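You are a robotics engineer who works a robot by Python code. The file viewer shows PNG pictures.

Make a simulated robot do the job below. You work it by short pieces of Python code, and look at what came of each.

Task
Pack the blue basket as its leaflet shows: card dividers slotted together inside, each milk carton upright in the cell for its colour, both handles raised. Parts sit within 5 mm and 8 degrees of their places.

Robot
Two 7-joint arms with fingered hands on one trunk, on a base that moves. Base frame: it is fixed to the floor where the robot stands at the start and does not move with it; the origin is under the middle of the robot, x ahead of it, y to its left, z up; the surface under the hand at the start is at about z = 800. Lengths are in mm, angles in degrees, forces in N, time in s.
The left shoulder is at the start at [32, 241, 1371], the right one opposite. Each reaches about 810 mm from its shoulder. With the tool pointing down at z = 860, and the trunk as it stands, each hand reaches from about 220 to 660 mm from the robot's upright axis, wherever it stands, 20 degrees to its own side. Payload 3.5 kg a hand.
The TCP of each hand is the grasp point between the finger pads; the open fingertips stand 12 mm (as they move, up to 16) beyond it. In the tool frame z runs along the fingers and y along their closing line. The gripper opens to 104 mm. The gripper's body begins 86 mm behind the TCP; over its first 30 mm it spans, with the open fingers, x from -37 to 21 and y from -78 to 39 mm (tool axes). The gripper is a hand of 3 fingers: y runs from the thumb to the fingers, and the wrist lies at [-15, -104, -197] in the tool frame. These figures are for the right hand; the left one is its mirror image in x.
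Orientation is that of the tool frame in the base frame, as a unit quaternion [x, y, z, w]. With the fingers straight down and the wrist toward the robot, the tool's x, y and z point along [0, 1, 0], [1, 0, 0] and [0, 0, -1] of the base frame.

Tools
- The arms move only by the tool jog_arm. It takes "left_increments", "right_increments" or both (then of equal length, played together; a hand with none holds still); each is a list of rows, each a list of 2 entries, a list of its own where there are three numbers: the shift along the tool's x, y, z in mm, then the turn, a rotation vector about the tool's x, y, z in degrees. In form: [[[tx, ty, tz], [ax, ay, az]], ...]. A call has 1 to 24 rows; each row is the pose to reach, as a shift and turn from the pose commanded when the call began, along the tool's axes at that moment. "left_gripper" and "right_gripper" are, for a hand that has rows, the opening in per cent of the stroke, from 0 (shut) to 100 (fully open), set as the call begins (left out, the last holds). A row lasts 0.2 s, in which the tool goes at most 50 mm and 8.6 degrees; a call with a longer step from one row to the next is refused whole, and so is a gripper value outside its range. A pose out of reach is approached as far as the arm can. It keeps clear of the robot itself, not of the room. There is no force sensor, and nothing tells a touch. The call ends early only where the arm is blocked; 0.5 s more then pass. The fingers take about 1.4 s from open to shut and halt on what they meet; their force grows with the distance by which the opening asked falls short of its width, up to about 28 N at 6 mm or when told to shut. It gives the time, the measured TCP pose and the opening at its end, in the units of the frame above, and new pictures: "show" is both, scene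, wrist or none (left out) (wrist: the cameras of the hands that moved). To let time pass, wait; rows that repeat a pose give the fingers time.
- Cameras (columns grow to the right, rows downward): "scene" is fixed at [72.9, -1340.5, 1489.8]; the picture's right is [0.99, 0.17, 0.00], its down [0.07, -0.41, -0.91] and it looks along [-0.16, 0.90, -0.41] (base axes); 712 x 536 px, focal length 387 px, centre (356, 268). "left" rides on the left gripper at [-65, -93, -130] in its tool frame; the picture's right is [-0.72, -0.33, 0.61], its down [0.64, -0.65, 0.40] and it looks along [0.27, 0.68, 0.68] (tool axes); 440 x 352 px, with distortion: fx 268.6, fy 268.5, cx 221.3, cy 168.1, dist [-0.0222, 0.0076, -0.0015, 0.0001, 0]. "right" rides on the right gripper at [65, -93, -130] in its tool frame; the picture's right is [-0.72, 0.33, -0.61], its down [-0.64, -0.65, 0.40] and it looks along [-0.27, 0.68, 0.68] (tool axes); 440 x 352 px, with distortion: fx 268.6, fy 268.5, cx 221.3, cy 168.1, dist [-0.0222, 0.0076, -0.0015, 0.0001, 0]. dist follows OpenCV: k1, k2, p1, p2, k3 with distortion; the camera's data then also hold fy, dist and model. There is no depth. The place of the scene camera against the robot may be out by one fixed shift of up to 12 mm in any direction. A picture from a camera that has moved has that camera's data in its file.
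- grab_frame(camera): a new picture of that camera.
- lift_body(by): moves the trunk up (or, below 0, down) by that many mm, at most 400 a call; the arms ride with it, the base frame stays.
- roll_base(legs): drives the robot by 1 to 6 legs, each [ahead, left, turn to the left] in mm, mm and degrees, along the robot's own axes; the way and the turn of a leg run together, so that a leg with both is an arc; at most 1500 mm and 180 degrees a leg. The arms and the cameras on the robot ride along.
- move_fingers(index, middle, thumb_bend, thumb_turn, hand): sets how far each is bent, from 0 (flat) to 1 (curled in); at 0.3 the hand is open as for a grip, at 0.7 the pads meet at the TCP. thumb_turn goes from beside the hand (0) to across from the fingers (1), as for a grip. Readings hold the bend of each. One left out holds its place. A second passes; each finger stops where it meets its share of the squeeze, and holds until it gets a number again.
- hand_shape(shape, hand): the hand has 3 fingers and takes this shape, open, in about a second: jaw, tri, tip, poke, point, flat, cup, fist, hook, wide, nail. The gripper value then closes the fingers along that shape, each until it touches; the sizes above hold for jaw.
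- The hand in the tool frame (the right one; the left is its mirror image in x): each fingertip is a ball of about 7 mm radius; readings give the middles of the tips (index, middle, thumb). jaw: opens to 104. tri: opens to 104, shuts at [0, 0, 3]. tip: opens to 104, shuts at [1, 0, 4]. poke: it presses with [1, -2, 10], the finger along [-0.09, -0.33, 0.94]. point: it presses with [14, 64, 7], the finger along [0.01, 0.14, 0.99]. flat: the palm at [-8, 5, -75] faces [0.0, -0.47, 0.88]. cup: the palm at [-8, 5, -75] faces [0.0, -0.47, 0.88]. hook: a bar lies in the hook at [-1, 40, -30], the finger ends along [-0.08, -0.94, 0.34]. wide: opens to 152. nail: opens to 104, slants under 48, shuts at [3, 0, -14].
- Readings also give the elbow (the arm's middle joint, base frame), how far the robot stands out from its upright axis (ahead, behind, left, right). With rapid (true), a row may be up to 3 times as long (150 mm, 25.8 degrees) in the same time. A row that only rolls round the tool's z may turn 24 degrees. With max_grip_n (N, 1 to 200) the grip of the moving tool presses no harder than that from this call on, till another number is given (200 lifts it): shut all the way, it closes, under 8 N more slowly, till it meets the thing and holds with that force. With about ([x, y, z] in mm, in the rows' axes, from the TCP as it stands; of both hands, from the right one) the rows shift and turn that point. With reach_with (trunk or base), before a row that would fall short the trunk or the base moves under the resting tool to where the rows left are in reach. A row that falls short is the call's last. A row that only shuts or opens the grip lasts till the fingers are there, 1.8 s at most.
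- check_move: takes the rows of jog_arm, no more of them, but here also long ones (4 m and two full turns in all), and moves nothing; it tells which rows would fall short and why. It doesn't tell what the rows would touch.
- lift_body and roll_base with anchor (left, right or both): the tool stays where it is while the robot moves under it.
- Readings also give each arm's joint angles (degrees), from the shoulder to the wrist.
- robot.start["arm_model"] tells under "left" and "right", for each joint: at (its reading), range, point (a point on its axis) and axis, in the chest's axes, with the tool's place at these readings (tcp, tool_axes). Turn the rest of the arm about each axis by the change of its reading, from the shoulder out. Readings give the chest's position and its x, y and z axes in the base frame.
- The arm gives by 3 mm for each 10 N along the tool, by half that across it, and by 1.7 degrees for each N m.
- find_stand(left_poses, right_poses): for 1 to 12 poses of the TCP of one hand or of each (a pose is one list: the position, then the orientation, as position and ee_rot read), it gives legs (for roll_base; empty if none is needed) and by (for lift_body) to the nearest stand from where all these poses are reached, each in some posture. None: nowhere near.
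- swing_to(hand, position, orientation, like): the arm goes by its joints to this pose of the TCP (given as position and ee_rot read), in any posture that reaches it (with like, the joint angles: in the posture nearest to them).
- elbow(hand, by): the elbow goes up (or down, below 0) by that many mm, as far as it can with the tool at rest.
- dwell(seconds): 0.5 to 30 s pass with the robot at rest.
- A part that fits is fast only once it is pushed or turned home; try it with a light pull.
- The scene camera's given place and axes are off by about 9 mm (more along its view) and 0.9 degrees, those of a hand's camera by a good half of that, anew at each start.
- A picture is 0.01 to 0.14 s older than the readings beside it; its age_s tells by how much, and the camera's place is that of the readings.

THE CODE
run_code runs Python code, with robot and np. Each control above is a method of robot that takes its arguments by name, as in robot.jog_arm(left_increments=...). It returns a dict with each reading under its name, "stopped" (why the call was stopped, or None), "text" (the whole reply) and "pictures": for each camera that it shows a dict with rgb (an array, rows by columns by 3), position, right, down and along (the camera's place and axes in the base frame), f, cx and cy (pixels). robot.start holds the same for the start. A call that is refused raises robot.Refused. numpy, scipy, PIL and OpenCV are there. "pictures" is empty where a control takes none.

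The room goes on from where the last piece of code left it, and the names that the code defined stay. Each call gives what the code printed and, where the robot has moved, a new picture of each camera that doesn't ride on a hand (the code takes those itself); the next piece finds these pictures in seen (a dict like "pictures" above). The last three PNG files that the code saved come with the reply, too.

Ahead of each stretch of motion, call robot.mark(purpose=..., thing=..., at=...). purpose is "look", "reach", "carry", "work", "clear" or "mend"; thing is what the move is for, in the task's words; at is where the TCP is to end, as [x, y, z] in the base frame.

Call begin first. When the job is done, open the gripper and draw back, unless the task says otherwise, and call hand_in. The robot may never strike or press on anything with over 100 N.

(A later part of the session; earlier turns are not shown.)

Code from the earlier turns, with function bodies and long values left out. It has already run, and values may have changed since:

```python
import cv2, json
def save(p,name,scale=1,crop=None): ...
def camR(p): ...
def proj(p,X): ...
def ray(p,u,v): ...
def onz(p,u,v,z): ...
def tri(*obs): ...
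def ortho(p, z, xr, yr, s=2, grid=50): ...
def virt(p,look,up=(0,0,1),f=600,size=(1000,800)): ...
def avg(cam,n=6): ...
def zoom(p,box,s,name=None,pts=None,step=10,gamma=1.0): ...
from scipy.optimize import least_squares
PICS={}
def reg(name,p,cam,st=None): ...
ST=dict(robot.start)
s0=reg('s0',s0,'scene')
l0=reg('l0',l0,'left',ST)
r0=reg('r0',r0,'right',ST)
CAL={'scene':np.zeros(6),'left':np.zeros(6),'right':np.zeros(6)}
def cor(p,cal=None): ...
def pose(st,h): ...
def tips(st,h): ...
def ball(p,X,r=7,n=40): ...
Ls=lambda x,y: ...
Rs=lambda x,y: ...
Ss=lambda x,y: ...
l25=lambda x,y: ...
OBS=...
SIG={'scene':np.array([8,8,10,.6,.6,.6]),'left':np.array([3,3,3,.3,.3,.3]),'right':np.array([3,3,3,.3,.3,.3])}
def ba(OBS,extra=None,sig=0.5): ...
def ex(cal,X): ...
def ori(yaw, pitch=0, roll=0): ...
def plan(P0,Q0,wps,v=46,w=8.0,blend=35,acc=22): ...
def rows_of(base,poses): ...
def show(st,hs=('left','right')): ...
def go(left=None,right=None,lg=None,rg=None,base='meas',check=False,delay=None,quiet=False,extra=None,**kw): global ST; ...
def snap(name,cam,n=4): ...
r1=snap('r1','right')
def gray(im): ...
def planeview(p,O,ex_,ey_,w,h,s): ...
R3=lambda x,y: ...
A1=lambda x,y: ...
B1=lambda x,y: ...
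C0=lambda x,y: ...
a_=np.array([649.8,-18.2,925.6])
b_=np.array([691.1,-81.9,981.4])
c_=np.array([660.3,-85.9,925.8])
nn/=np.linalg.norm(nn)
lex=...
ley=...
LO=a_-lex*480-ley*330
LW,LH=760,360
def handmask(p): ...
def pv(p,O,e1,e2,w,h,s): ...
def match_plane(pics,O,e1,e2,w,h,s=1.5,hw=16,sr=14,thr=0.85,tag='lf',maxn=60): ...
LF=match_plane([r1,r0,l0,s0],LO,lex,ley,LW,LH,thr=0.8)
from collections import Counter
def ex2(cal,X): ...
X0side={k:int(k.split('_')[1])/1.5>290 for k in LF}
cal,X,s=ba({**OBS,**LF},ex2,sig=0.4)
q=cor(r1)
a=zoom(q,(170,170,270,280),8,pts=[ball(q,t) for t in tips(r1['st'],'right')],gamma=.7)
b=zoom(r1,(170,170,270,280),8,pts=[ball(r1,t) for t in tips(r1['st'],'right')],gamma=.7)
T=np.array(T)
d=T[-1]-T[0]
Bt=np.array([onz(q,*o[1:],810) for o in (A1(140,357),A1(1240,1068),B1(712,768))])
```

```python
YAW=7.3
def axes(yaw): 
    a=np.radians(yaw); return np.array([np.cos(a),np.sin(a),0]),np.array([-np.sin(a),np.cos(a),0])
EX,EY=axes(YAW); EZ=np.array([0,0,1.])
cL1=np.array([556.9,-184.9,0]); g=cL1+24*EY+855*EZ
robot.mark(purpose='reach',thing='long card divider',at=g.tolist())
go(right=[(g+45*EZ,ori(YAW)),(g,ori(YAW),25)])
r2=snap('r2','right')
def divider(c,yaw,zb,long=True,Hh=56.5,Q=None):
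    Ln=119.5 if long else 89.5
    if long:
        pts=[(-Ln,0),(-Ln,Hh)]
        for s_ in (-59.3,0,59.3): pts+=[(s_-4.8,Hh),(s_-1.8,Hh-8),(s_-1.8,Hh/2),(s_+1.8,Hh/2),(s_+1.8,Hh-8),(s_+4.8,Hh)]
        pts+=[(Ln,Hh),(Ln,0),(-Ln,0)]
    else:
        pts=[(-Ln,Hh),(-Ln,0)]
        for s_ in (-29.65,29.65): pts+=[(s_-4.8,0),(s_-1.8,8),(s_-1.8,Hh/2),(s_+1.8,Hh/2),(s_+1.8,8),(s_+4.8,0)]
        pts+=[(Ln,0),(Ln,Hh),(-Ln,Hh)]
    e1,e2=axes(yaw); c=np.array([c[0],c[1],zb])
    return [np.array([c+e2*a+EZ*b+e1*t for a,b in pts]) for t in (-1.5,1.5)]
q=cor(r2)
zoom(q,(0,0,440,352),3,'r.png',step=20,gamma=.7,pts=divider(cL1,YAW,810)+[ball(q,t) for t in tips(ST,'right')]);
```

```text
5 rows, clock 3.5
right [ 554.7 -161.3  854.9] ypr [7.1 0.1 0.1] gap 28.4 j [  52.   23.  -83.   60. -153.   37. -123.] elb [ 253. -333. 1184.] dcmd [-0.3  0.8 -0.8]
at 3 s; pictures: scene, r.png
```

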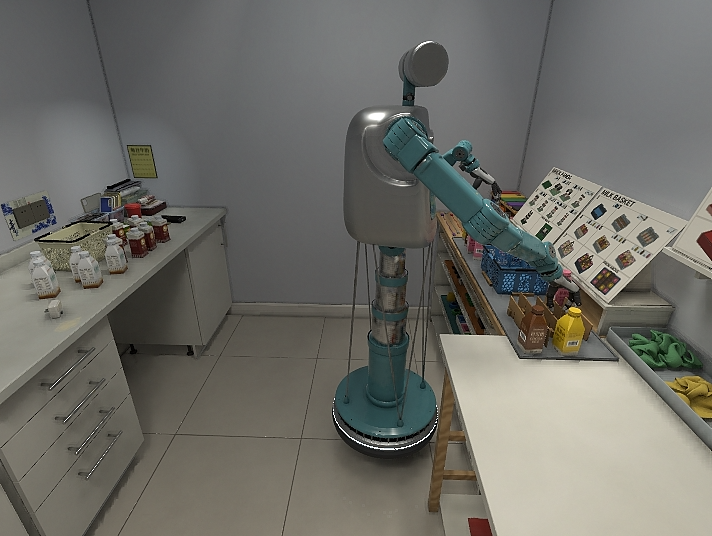

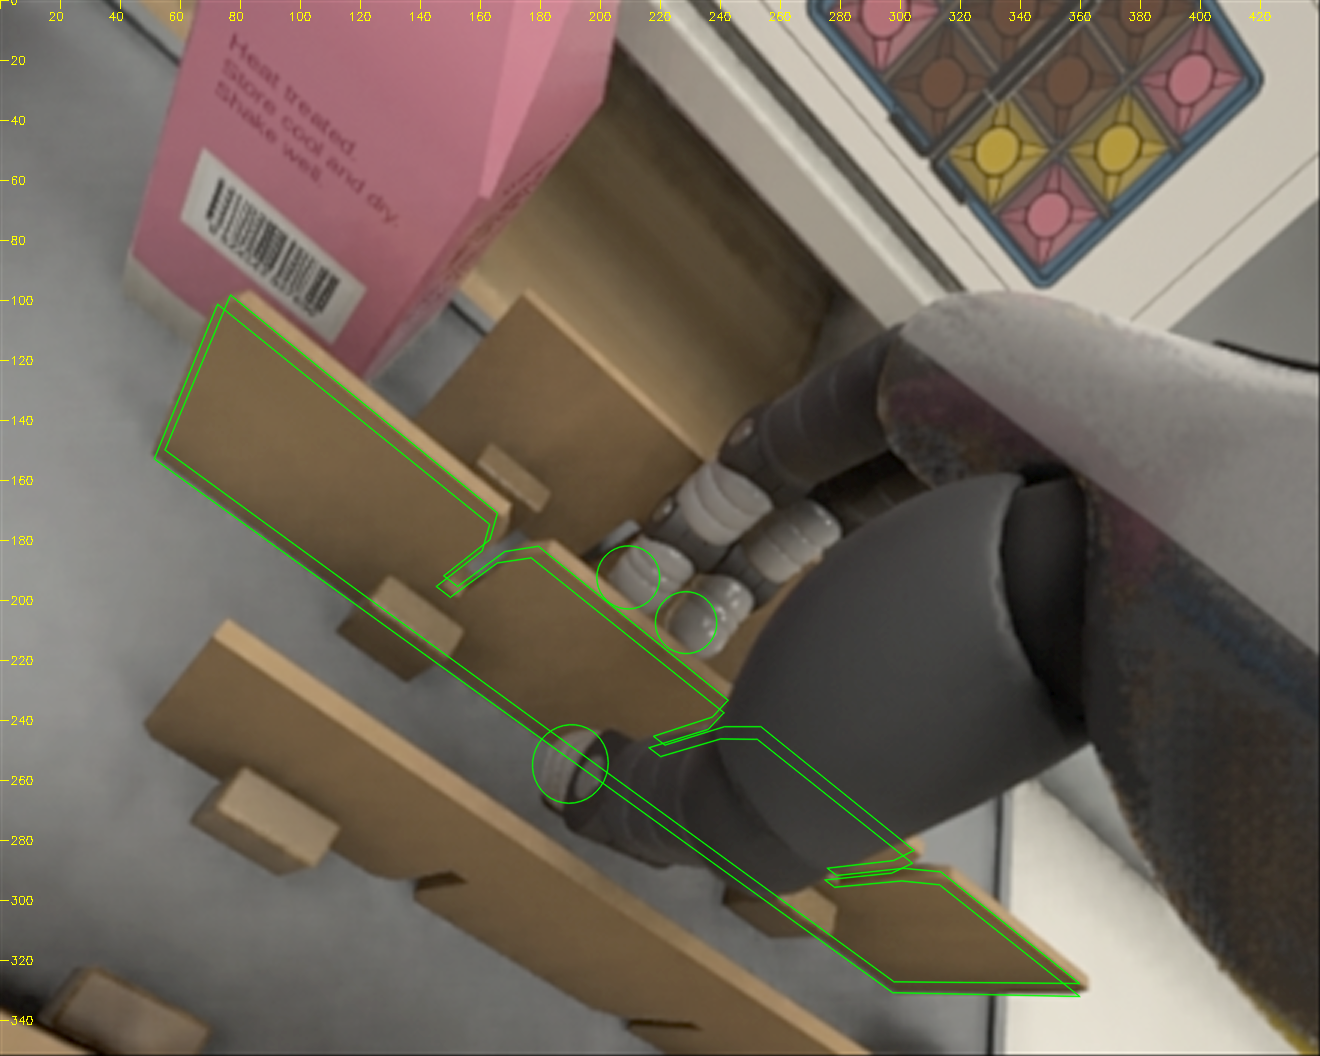

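```python
zoom(r2,(40,85,200,235),8,'a.png',gamma=.7)
zoom(r2,(230,260,380,352),8,'b.png',gamma=.7)
zoom(r2,(30,195,190,352),7,'c.png',gamma=.7);
```

```text
at 3 s; pictures: a.png, b.png, c.png
```

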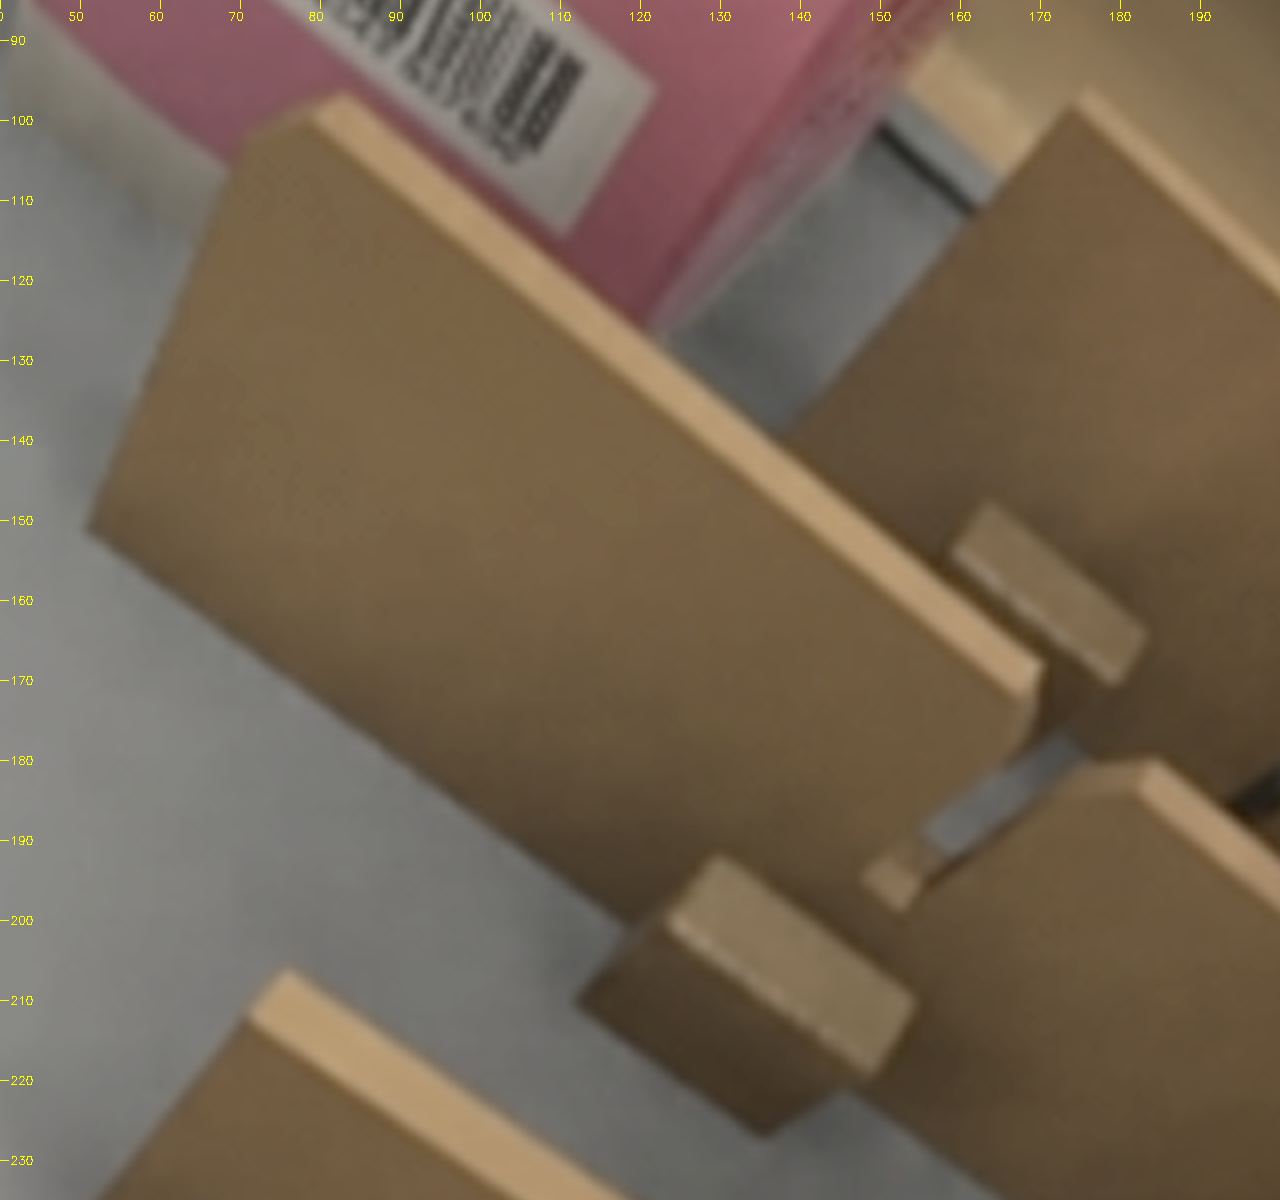

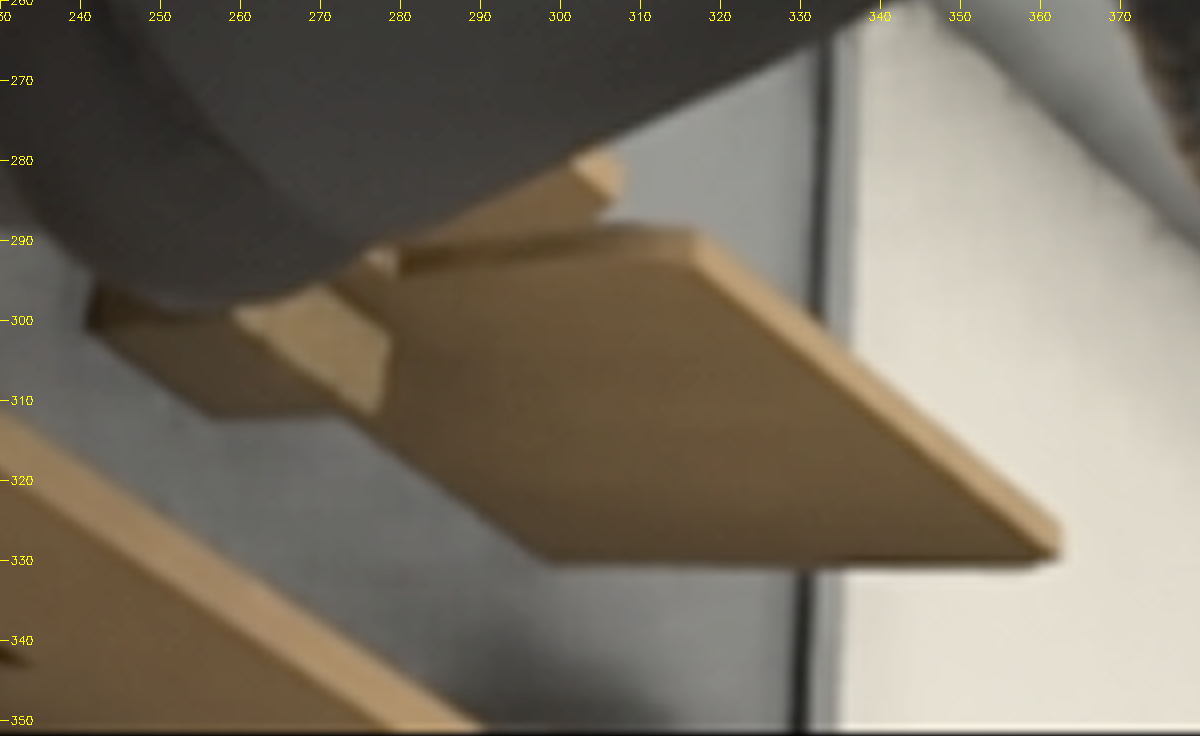

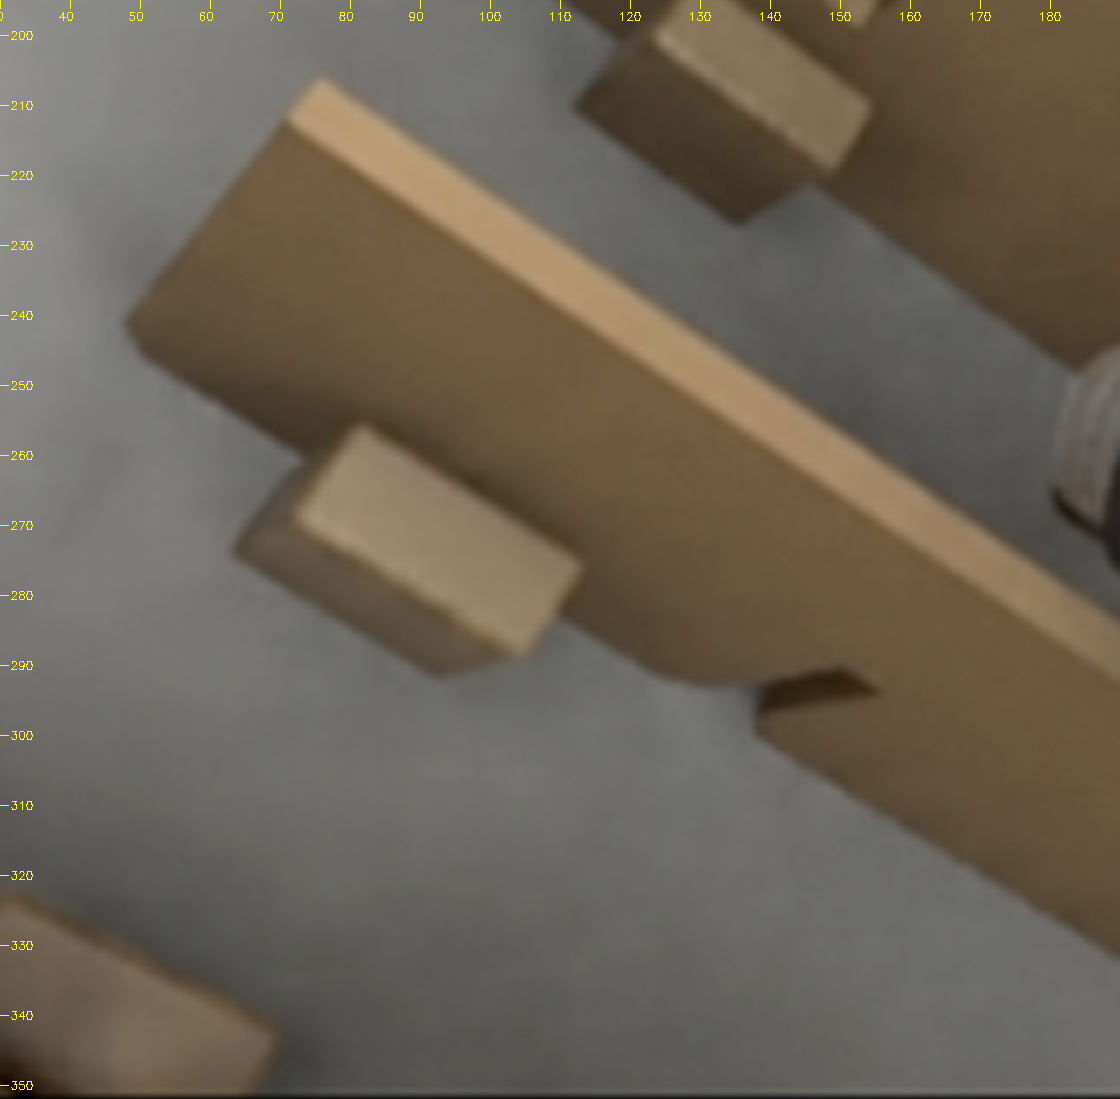

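```python
A2=lambda x,y:(r2,40+x/8,85+y/8); B2=lambda x,y:(r2,230+x/8,260+y/8); C2=lambda x,y:(r2,30+x/7,195+y/7)
def add(n,*o): OBS[n]=tuple(OBS.get(n,()))+tuple(o)
add('long1top',A2(328,104)); add('l1s1a',A2(1032,681)); add('l1s1b',A2(1146,775)); add('long1bot',A2(82,527))
add('short2top',A2(268,991)); add('blk1a',A2(666,918)); add('blk1b',A2(870,1080)); add('blk1c',A2(572,1002))
add('blk2a',C2(293,515)); add('blk2b',C2(520,660)); add('blk2c',C2(229,551))
add('l1end',B1(1006,760),B2(1061,541)); add('l1endb',B1(712,768),B2(548,566)); add('l1s3a',B1(610,497),B2(620,182)); add('l1s3b',B1(672,540),B2(697,247))
add('slot1',A1(655,595),A2(895,880)); add('short1top',A1(771,91),A2(1081,96)); add('bc',A1(486,122),A2(656,91),C0(545,153)); add('bc2',A1(447,177),A2(566,238),C0(518,173))
def ba(OBS,extra=None,sig=0.4,pn=(0.3,0.05),verbose=True):
    names=list(OBS); X0=np.array([tri(*[(cor(p),u,v) for p,u,v in OBS[n]])[0] for n in names])
    by={}
    for i,n in enumerate(names):
        for p,u,v in OBS[n]: by.setdefault(p['name'],[]).append((i,u,v,sig*(1.5 if p['cam']=='scene' else 1)))
    by={k:np.array(v) for k,v in by.items()}; pk=[k for k in by if PICS[k]['cam']!='scene']; n0=18+6*len(pk); ps=np.repeat(pn,3)
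    def un(x): return dict(scene=x[:6],left=x[6:12],right=x[12:18]),dict(zip(pk,x[18:n0].reshape(-1,6))),x[n0:].reshape(-1,3)
    def f(x):
        cal,dp,X=un(x); r=[cal[k]/SIG[k] for k in cal]+[d/ps for d in dp.values()]
        for k,v in by.items():
            p=PICS[k]; r.append(((proj(cor(p,{p['cam']:cal[p['cam']]+dp.get(k,0)}),X[v[:,0].astype(int)])-v[:,1:3])/v[:,3:]).ravel())
        if extra: r.append(extra(cal,dict(zip(names,X))))
        return np.concatenate(r)
    s=least_squares(f,np.r_[CAL['scene'],CAL['left'],CAL['right'],np.zeros(n0-18),X0.ravel()],loss='soft_l1',f_scale=2,max_nfev=25)
    cal,dp,X=un(s.x)
    if verbose:
        C=np.linalg.inv(s.jac.T@s.jac); sd=np.sqrt(np.diag(C))[:18].reshape(3,6)
        for k,d in zip(cal,sd): print(k,np.round(cal[k],2).tolist(),'+-',np.round(d,2).tolist())
        print('cost',s.cost,len(s.fun),{k:np.round(v,2).tolist() for k,v in dp.items()})
    return cal,dict(zip(names,X)),s
def ex3(cal,X):
    def same(ks,sg=0.4): z=np.array([X[k][2] for k in ks]); return (z-z.mean())/sg
    return np.r_[ex2(cal,X),same(['long1top','l1s1a','l1s1b','l1end','l1s3a','l1s3b','short2top','short1top','long2top']),same(['long1bot','l1endb','blk1c','blk2c']),same(['blk1a','blk1b','blk2a','blk2b'])]
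import time; t=time.time()
cal,X,s=ba({**OBS,**LF},ex3); CAL.update(cal); print(time.time()-t)
for k in list(OBS)[15:]: print(k,X[k],[ (proj(cor(p),X[k])[0]-[u,v]).round(1).tolist() for p,u,v in OBS[k]])
P,Q=pose(ST,'right')
for k in ('long1top','l1s1a','l1s1b','l1s3a','l1s3b','l1end','long1bot','l1endb'): print(k,Q.inv().apply(X[k]-P))
print(ST['right_fingertips'])
```

```text
scene [4.62, -11.97, 0.65, 0.3, -0.76, -0.26] +- [5.59, 5.44, 4.94, 0.12, 0.21, 0.25]
left [1.19, 1.76, -3.09, -0.04, -0.09, -0.07] +- [2.36, 2.5, 2.8, 0.26, 0.22, 0.19]
right [1.72, -0.81, 6.59, 0.41, -0.56, 0.05] +- [2.43, 2.25, 2.9, 0.12, 0.15, 0.17]
cost 85.55012973106204 793 {'l0': [0.01, 0.02, -0.03, -0.0, -0.0, -0.0], 'r0': [-0.02, 0.19, 0.04, 0.03, 0.02, 0.02], 'r1': [0.56, -0.26, 0.03, -0.01, -0.06, -0.02], 'r2': [-0.48, 0.05, -0.03, -0.0, 0.02, 0.01]}
18.43633723258972
long1top [542.1 -66.7 870. ] [[1.4, -0.2], [0.4, 0.4], [-0.2, -0.3], [-1.4, -0.2]]
long2top [453.7 -77.9 870.2] [[-0.0, 0.4], [-0.1, -0.8]]
short2top [ 501.7 -103.5  870.3] [[1.3, -0.7], [0.1, 0.2], [-0.2, -0.5], [-1.5, 0.3]]
long2bot [451.2 -73.3 821.9] [[-0.1, 0.3], [-0.2, 0.0]]
l1s1a [ 549.  -120.5  870.3] [[0.7, -0.3], [-0.1, -0.0], [-0.9, 0.1]]
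l1s1b [ 550.2 -130.3  870.2] [[0.8, -0.3], [0.3, 0.1], [-1.0, 0.0]]
long1bot [540.4 -64.  810.7] [[0.8, -0.4], [-0.2, 0.7], [-0.7, -0.1]]
blk1a [ 538.4 -115.9  832. ] [[1.2, -0.8], [0.3, -0.1], [-1.3, 0.4]]
blk1b [ 540.5 -135.3  831.9] [[1.1, -0.0], [0.3, 0.1], [-1.2, -0.1]]
blk1c [ 538.8 -116.3  810.8] [[0.8, -0.6], [-0.6, 0.3], [-0.7, 0.2]]
blk2a [ 494.3 -122.   831.8] [[0.9, -0.5], [0.2, 0.4], [-1.1, 0.1]]
blk2b [ 496.4 -141.   831.8] [[0.4, -0.4], [-0.1, 0.2], [-0.7, 0.1]]
blk2c [ 494.3 -121.9  810.8] [[1.1, -0.6], [-0.4, 0.6], [-1.0, 0.1]]
l1end [ 572.2 -300.4  870.3] [[0.8, -0.4], [-0.8, 0.1]]
l1endb [ 571.3 -303.6  810.8] [[0.7, -0.1], [-0.6, -0.2]]
l1s3a [ 564.2 -236.7  870.2] [[0.5, -0.7], [-0.6, 0.2]]
l1s3b [ 565.2 -246.6  870.3] [[0.8, -0.4], [-0.9, 0.1]]
slot1 [ 548.2 -125.5  842.5] [[0.9, -0.4], [-0.9, 0.1]]
short1top [591.1 -92.3 870.8] [[1.7, -1.2], [-1.6, 0.6]]
bc [567.2 -73.6 863.4] [[1.0, -0.4], [-1.2, 0.1], [0.4, 0.1]]
bc2 [567.1 -74.  844.8] [[1.0, -0.2], [-0.7, -0.1], [-1.3, 0.3]]
long1top [ 95.5  -0.9 -14.9]
l1s1a [ 41.2  -0.7 -15.3]
l1s1b [ 31.4  -0.7 -15.3]
l1s3a [-76.    0.2 -15.4]
l1s3b [-85.9  -0.1 -15.6]
l1end [-140.2    0.2  -15.6]
long1bot [98.2 -2.2 44.4]
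l1endb [-143.4   -1.    43.9]
[[5.6, 21.6, 4.6], [-11.7, 21.6, 3.7], [0.3, -22.9, 2.6]]
at 3 s; pictures: none, as the robot has not moved
```

```python
a=ortho(cor(l0),814,(360,620),(0,300),3,grid=20); b=ortho(cor(r0),814,(360,620),(0,300),3,grid=20)
g=lambda im,gm=.6:(255*(im/255.)**gm).astype(np.uint8)
save(g(np.hstack([a,b])),'a.png')
a=ortho(cor(l0),916,(340,600),(-20,300),2.8,grid=20); b=ortho(cor(r0),916,(340,600),(-20,300),2.8,grid=20)
save(g(np.hstack([a,b])),'b.png')
```

```text
at 3 s; pictures: a.png, b.png
```

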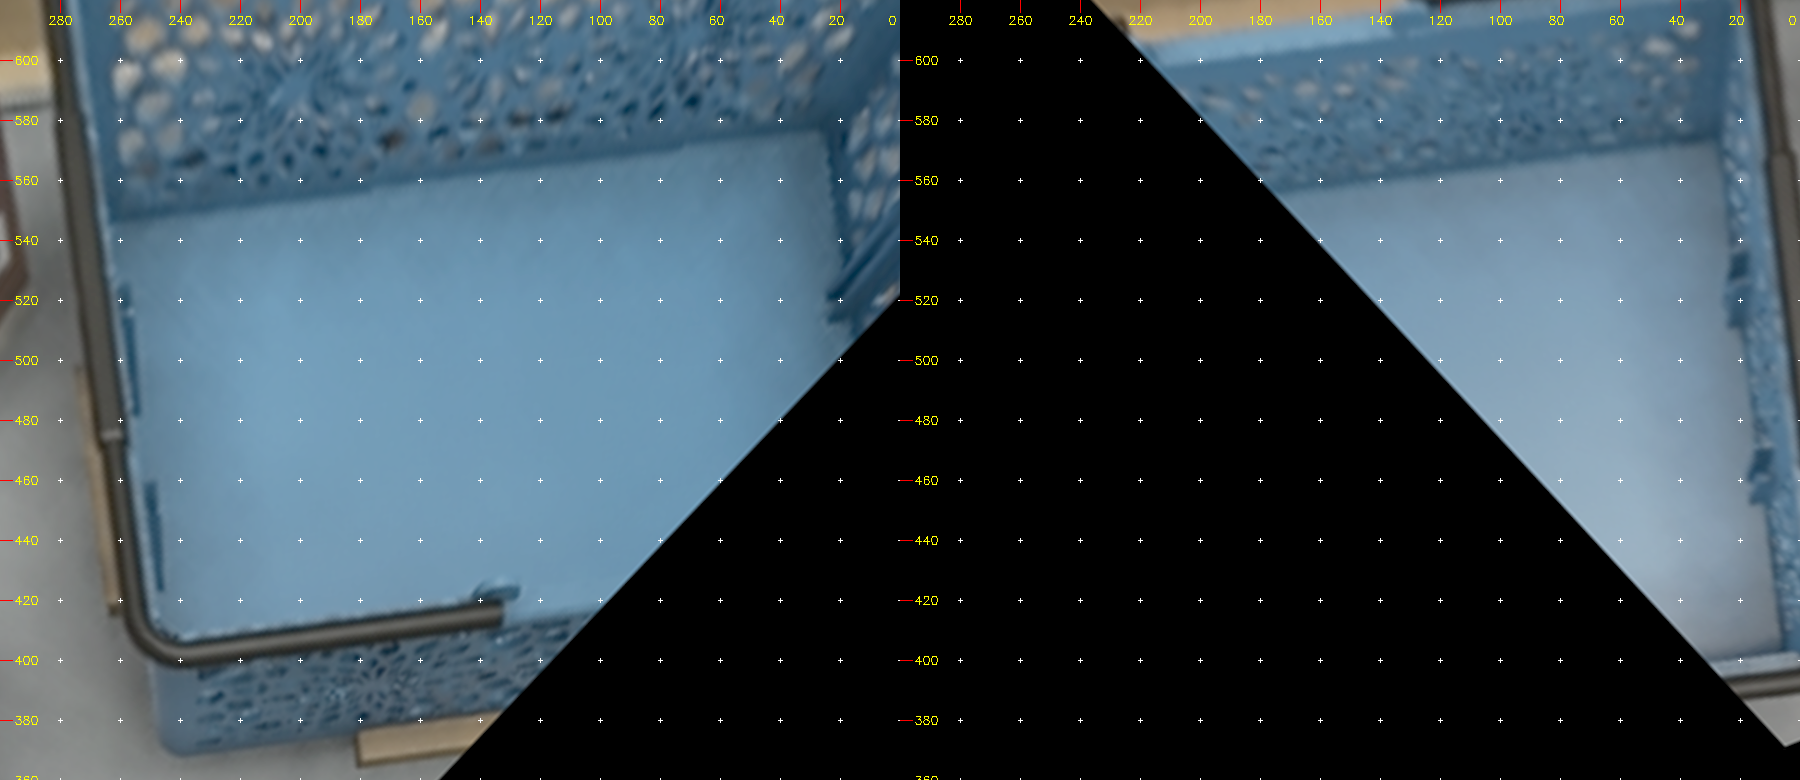

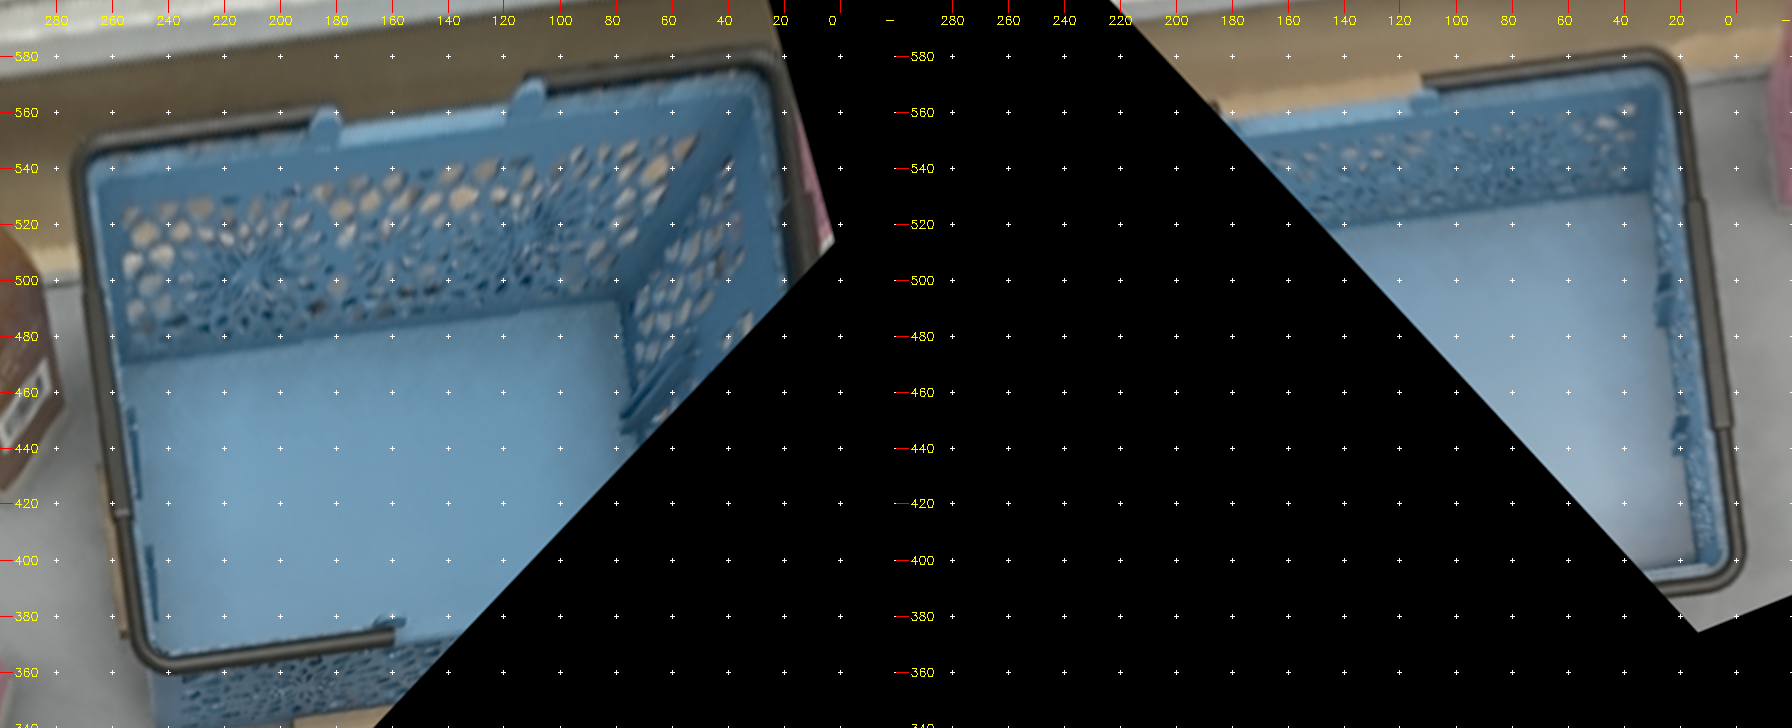

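```python
def grip(h,val,n=None):
    global ST
    a={h+'_increments':[[[0,0,0],[0,0,0]]],h+'_gripper':val}
    if n: a['max_grip_n']=n
    ST=robot.jog_arm(**a); print('grip',h,'gap',ST[h+'_finger_gap'],ST[h+'_fingertips'],ST[h+'_position'],ST['clock'],ST['stopped'])
BC=np.array([469.2,135.6,0])
t1=BC+29.65*EX+24*EY+978*EZ
P,Q=pose(ST,'right')
wp=[(P+35*EZ,None,22),(P+150*EZ-15*EX,None),(t1+25*EZ-60*EY,ori(YAW)),(t1,ori(YAW))]
go(right=wp,check=True)
robot.mark(purpose='reach',thing='long card divider',at=P.tolist())
grip('right',0)
r3=snap('r3','right')
zoom(r3,(0,0,440,352),2.5,'a.png',step=20,gamma=.7);
```

```text
13 rows: every row is in reach
right fingertips at the last pose, as now bent (base frame): [[515.0, 172.0, 974.0], [518.0, 155.0, 974.0], [472.0, 160.0, 975.0]]
grip right gap 0.0 [[5.0, 3.9, 5.4], [-11.0, 4.8, 1.9], [-0.2, -6.8, 3.6]] [555.1, -160.9, 855.4] 5.2 None
at 5 s; pictures: scene, a.png
```

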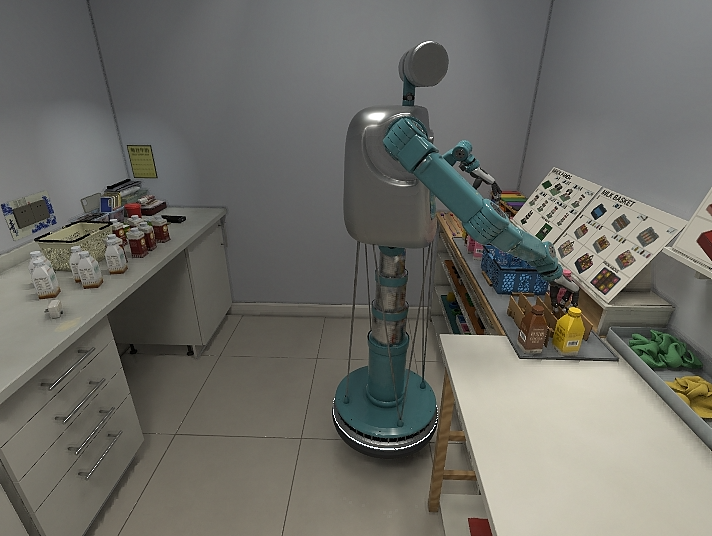

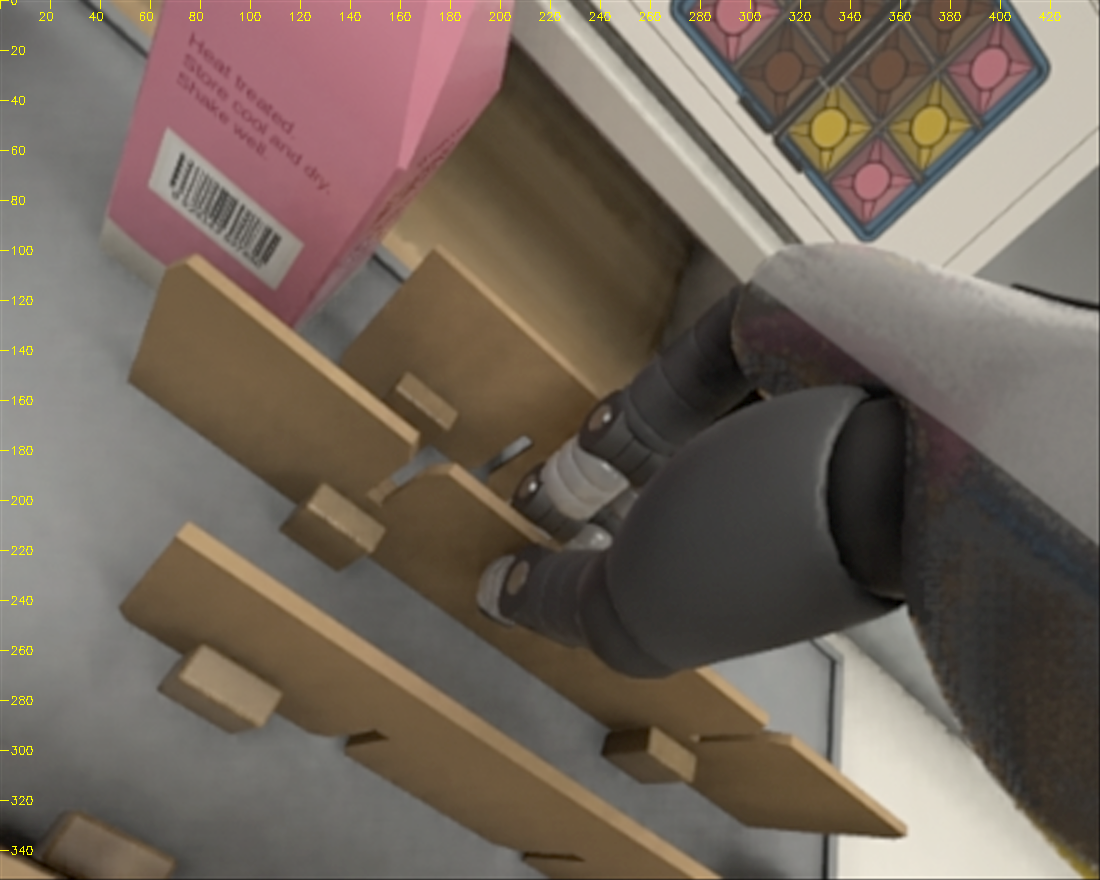

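```python
P,Q=pose(ST,'right')
wp=[(P+40*EZ,None,22),(P+155*EZ-15*EX,None),(t1+27*EZ-60*EY,ori(YAW)),(t1,ori(YAW))]
robot.mark(purpose='carry',thing='long card divider',at=t1.tolist())
go(right=wp)
r4=snap('r4','right'); l4=snap('l4','left'); s4=snap('s4','scene')
zoom(r4,(0,0,440,352),3,'a.png',step=20,gamma=.7)
zoom(l4,(220,0,440,250),4.5,'b.png',step=20,gamma=.7)
zoom(s4,(460,180,600,310),7,'c.png',gamma=.7);
```

```text
13 rows, clock 8.4
right [493.7 163.1 978.6] ypr [ 7.4 -0.2 -0.2] gap 0.0 j [  66.  -20.  -94.   46. -149.   64. -104.] elb [ 274. -108. 1249.] dcmd [-0.3  1.   1.3]
at 8 s; pictures: scene, a.png, b.png, c.png
```

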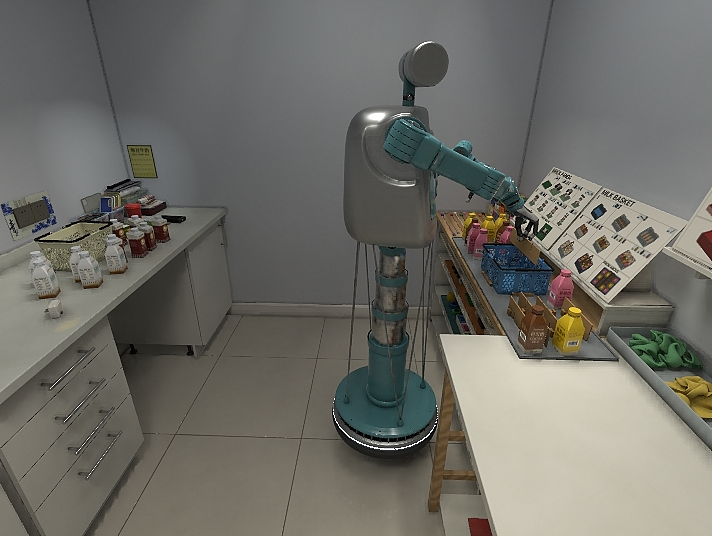

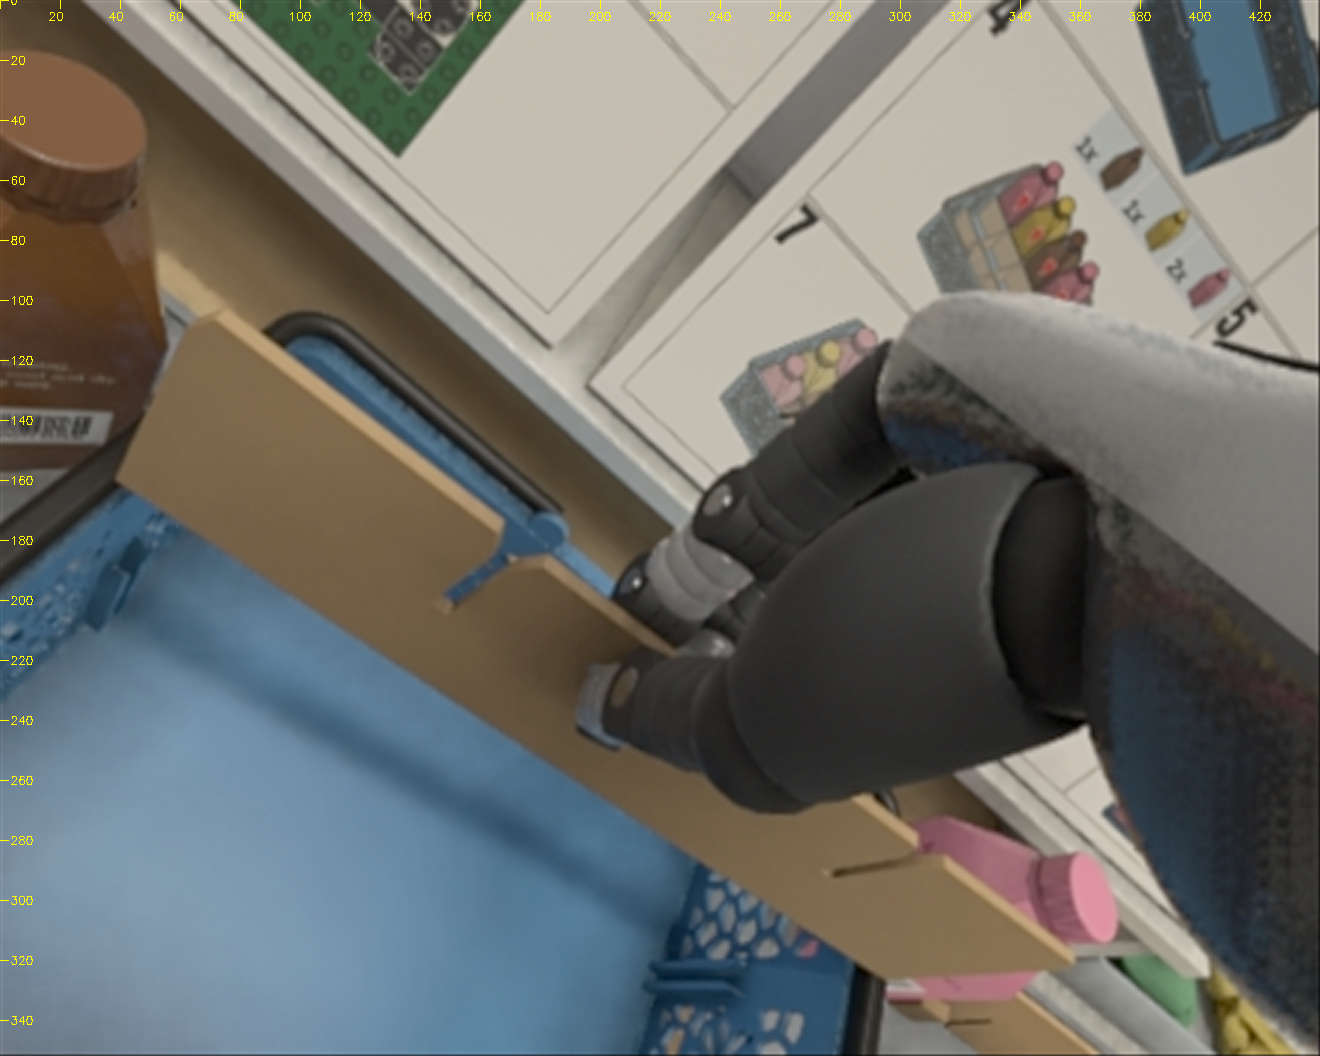

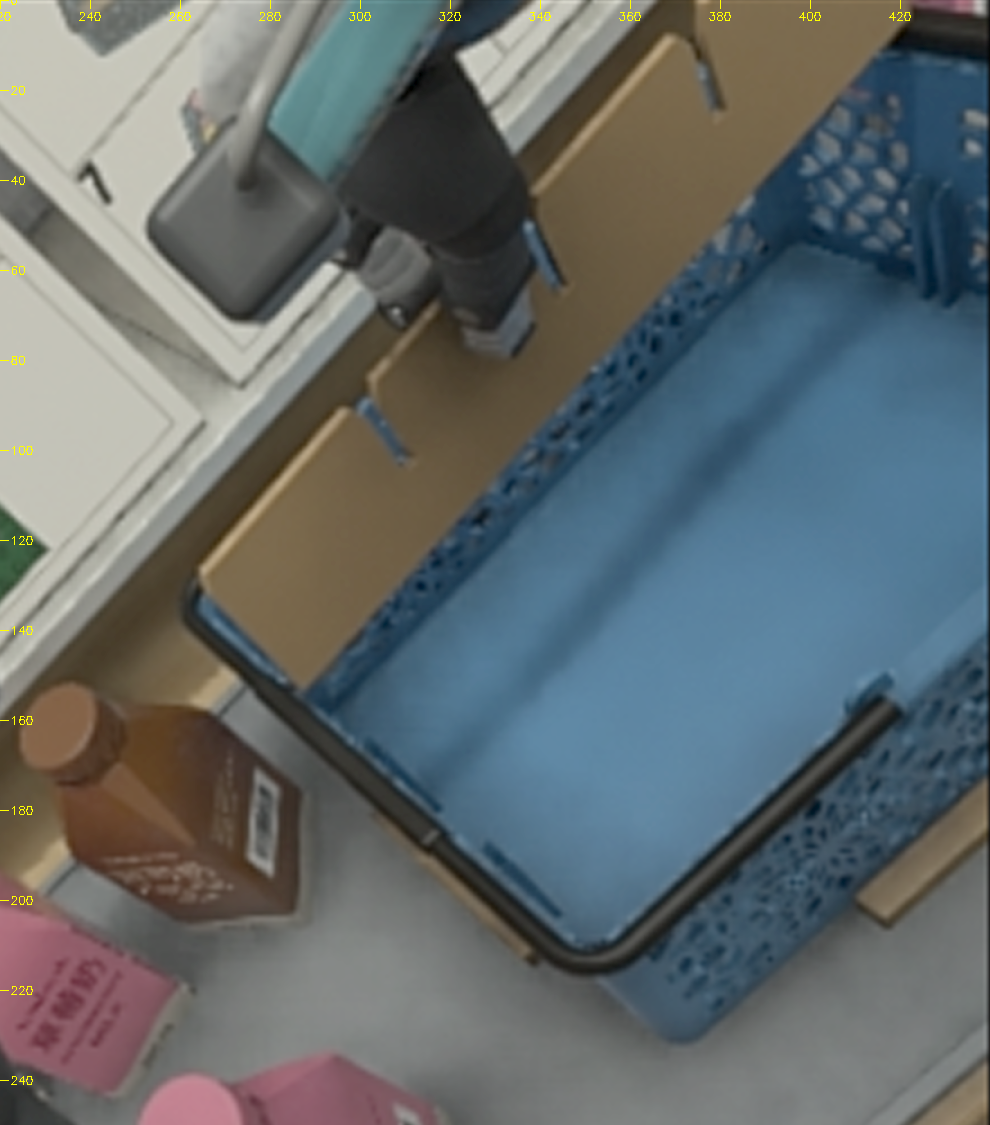

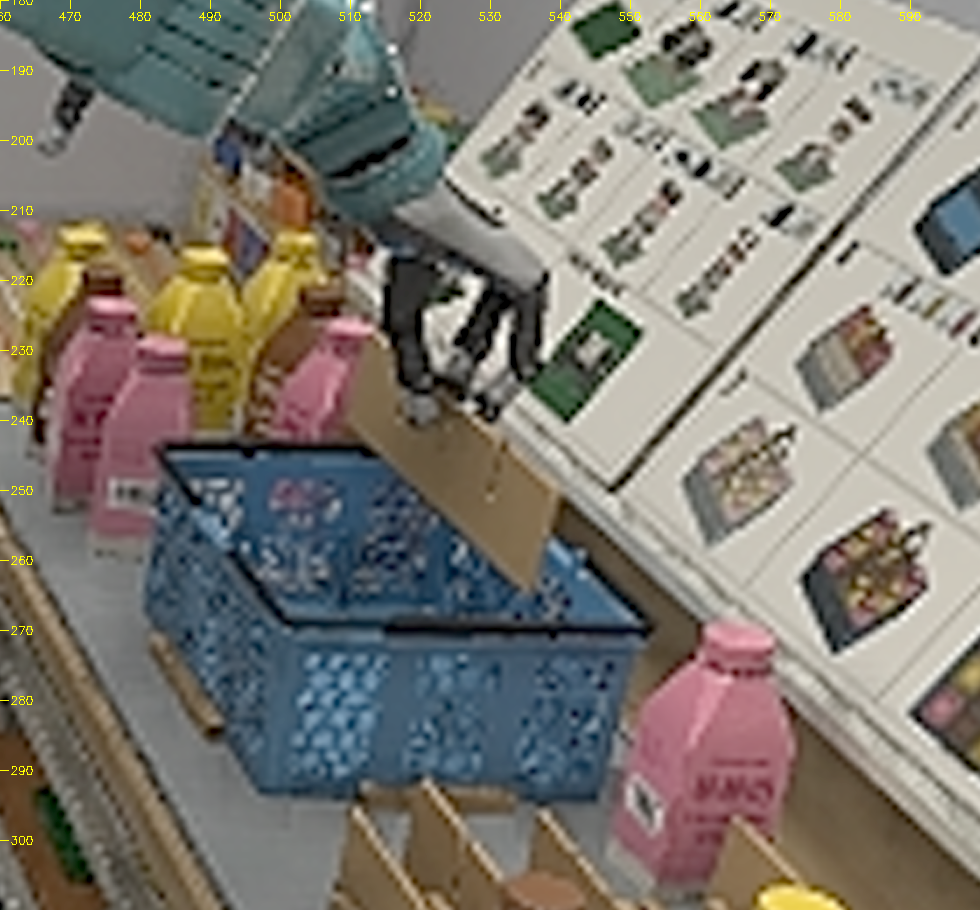

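```python
zoom(r4,(0,90,130,240),9,'a.png',gamma=.55)
zoom(r4,(205,255,370,352),9,'b.png',gamma=.55)
zoom(l4,(370,0,440,80),12,'c.png',gamma=.55);
```

```text
at 8 s; pictures: a.png, b.png, c.png
```

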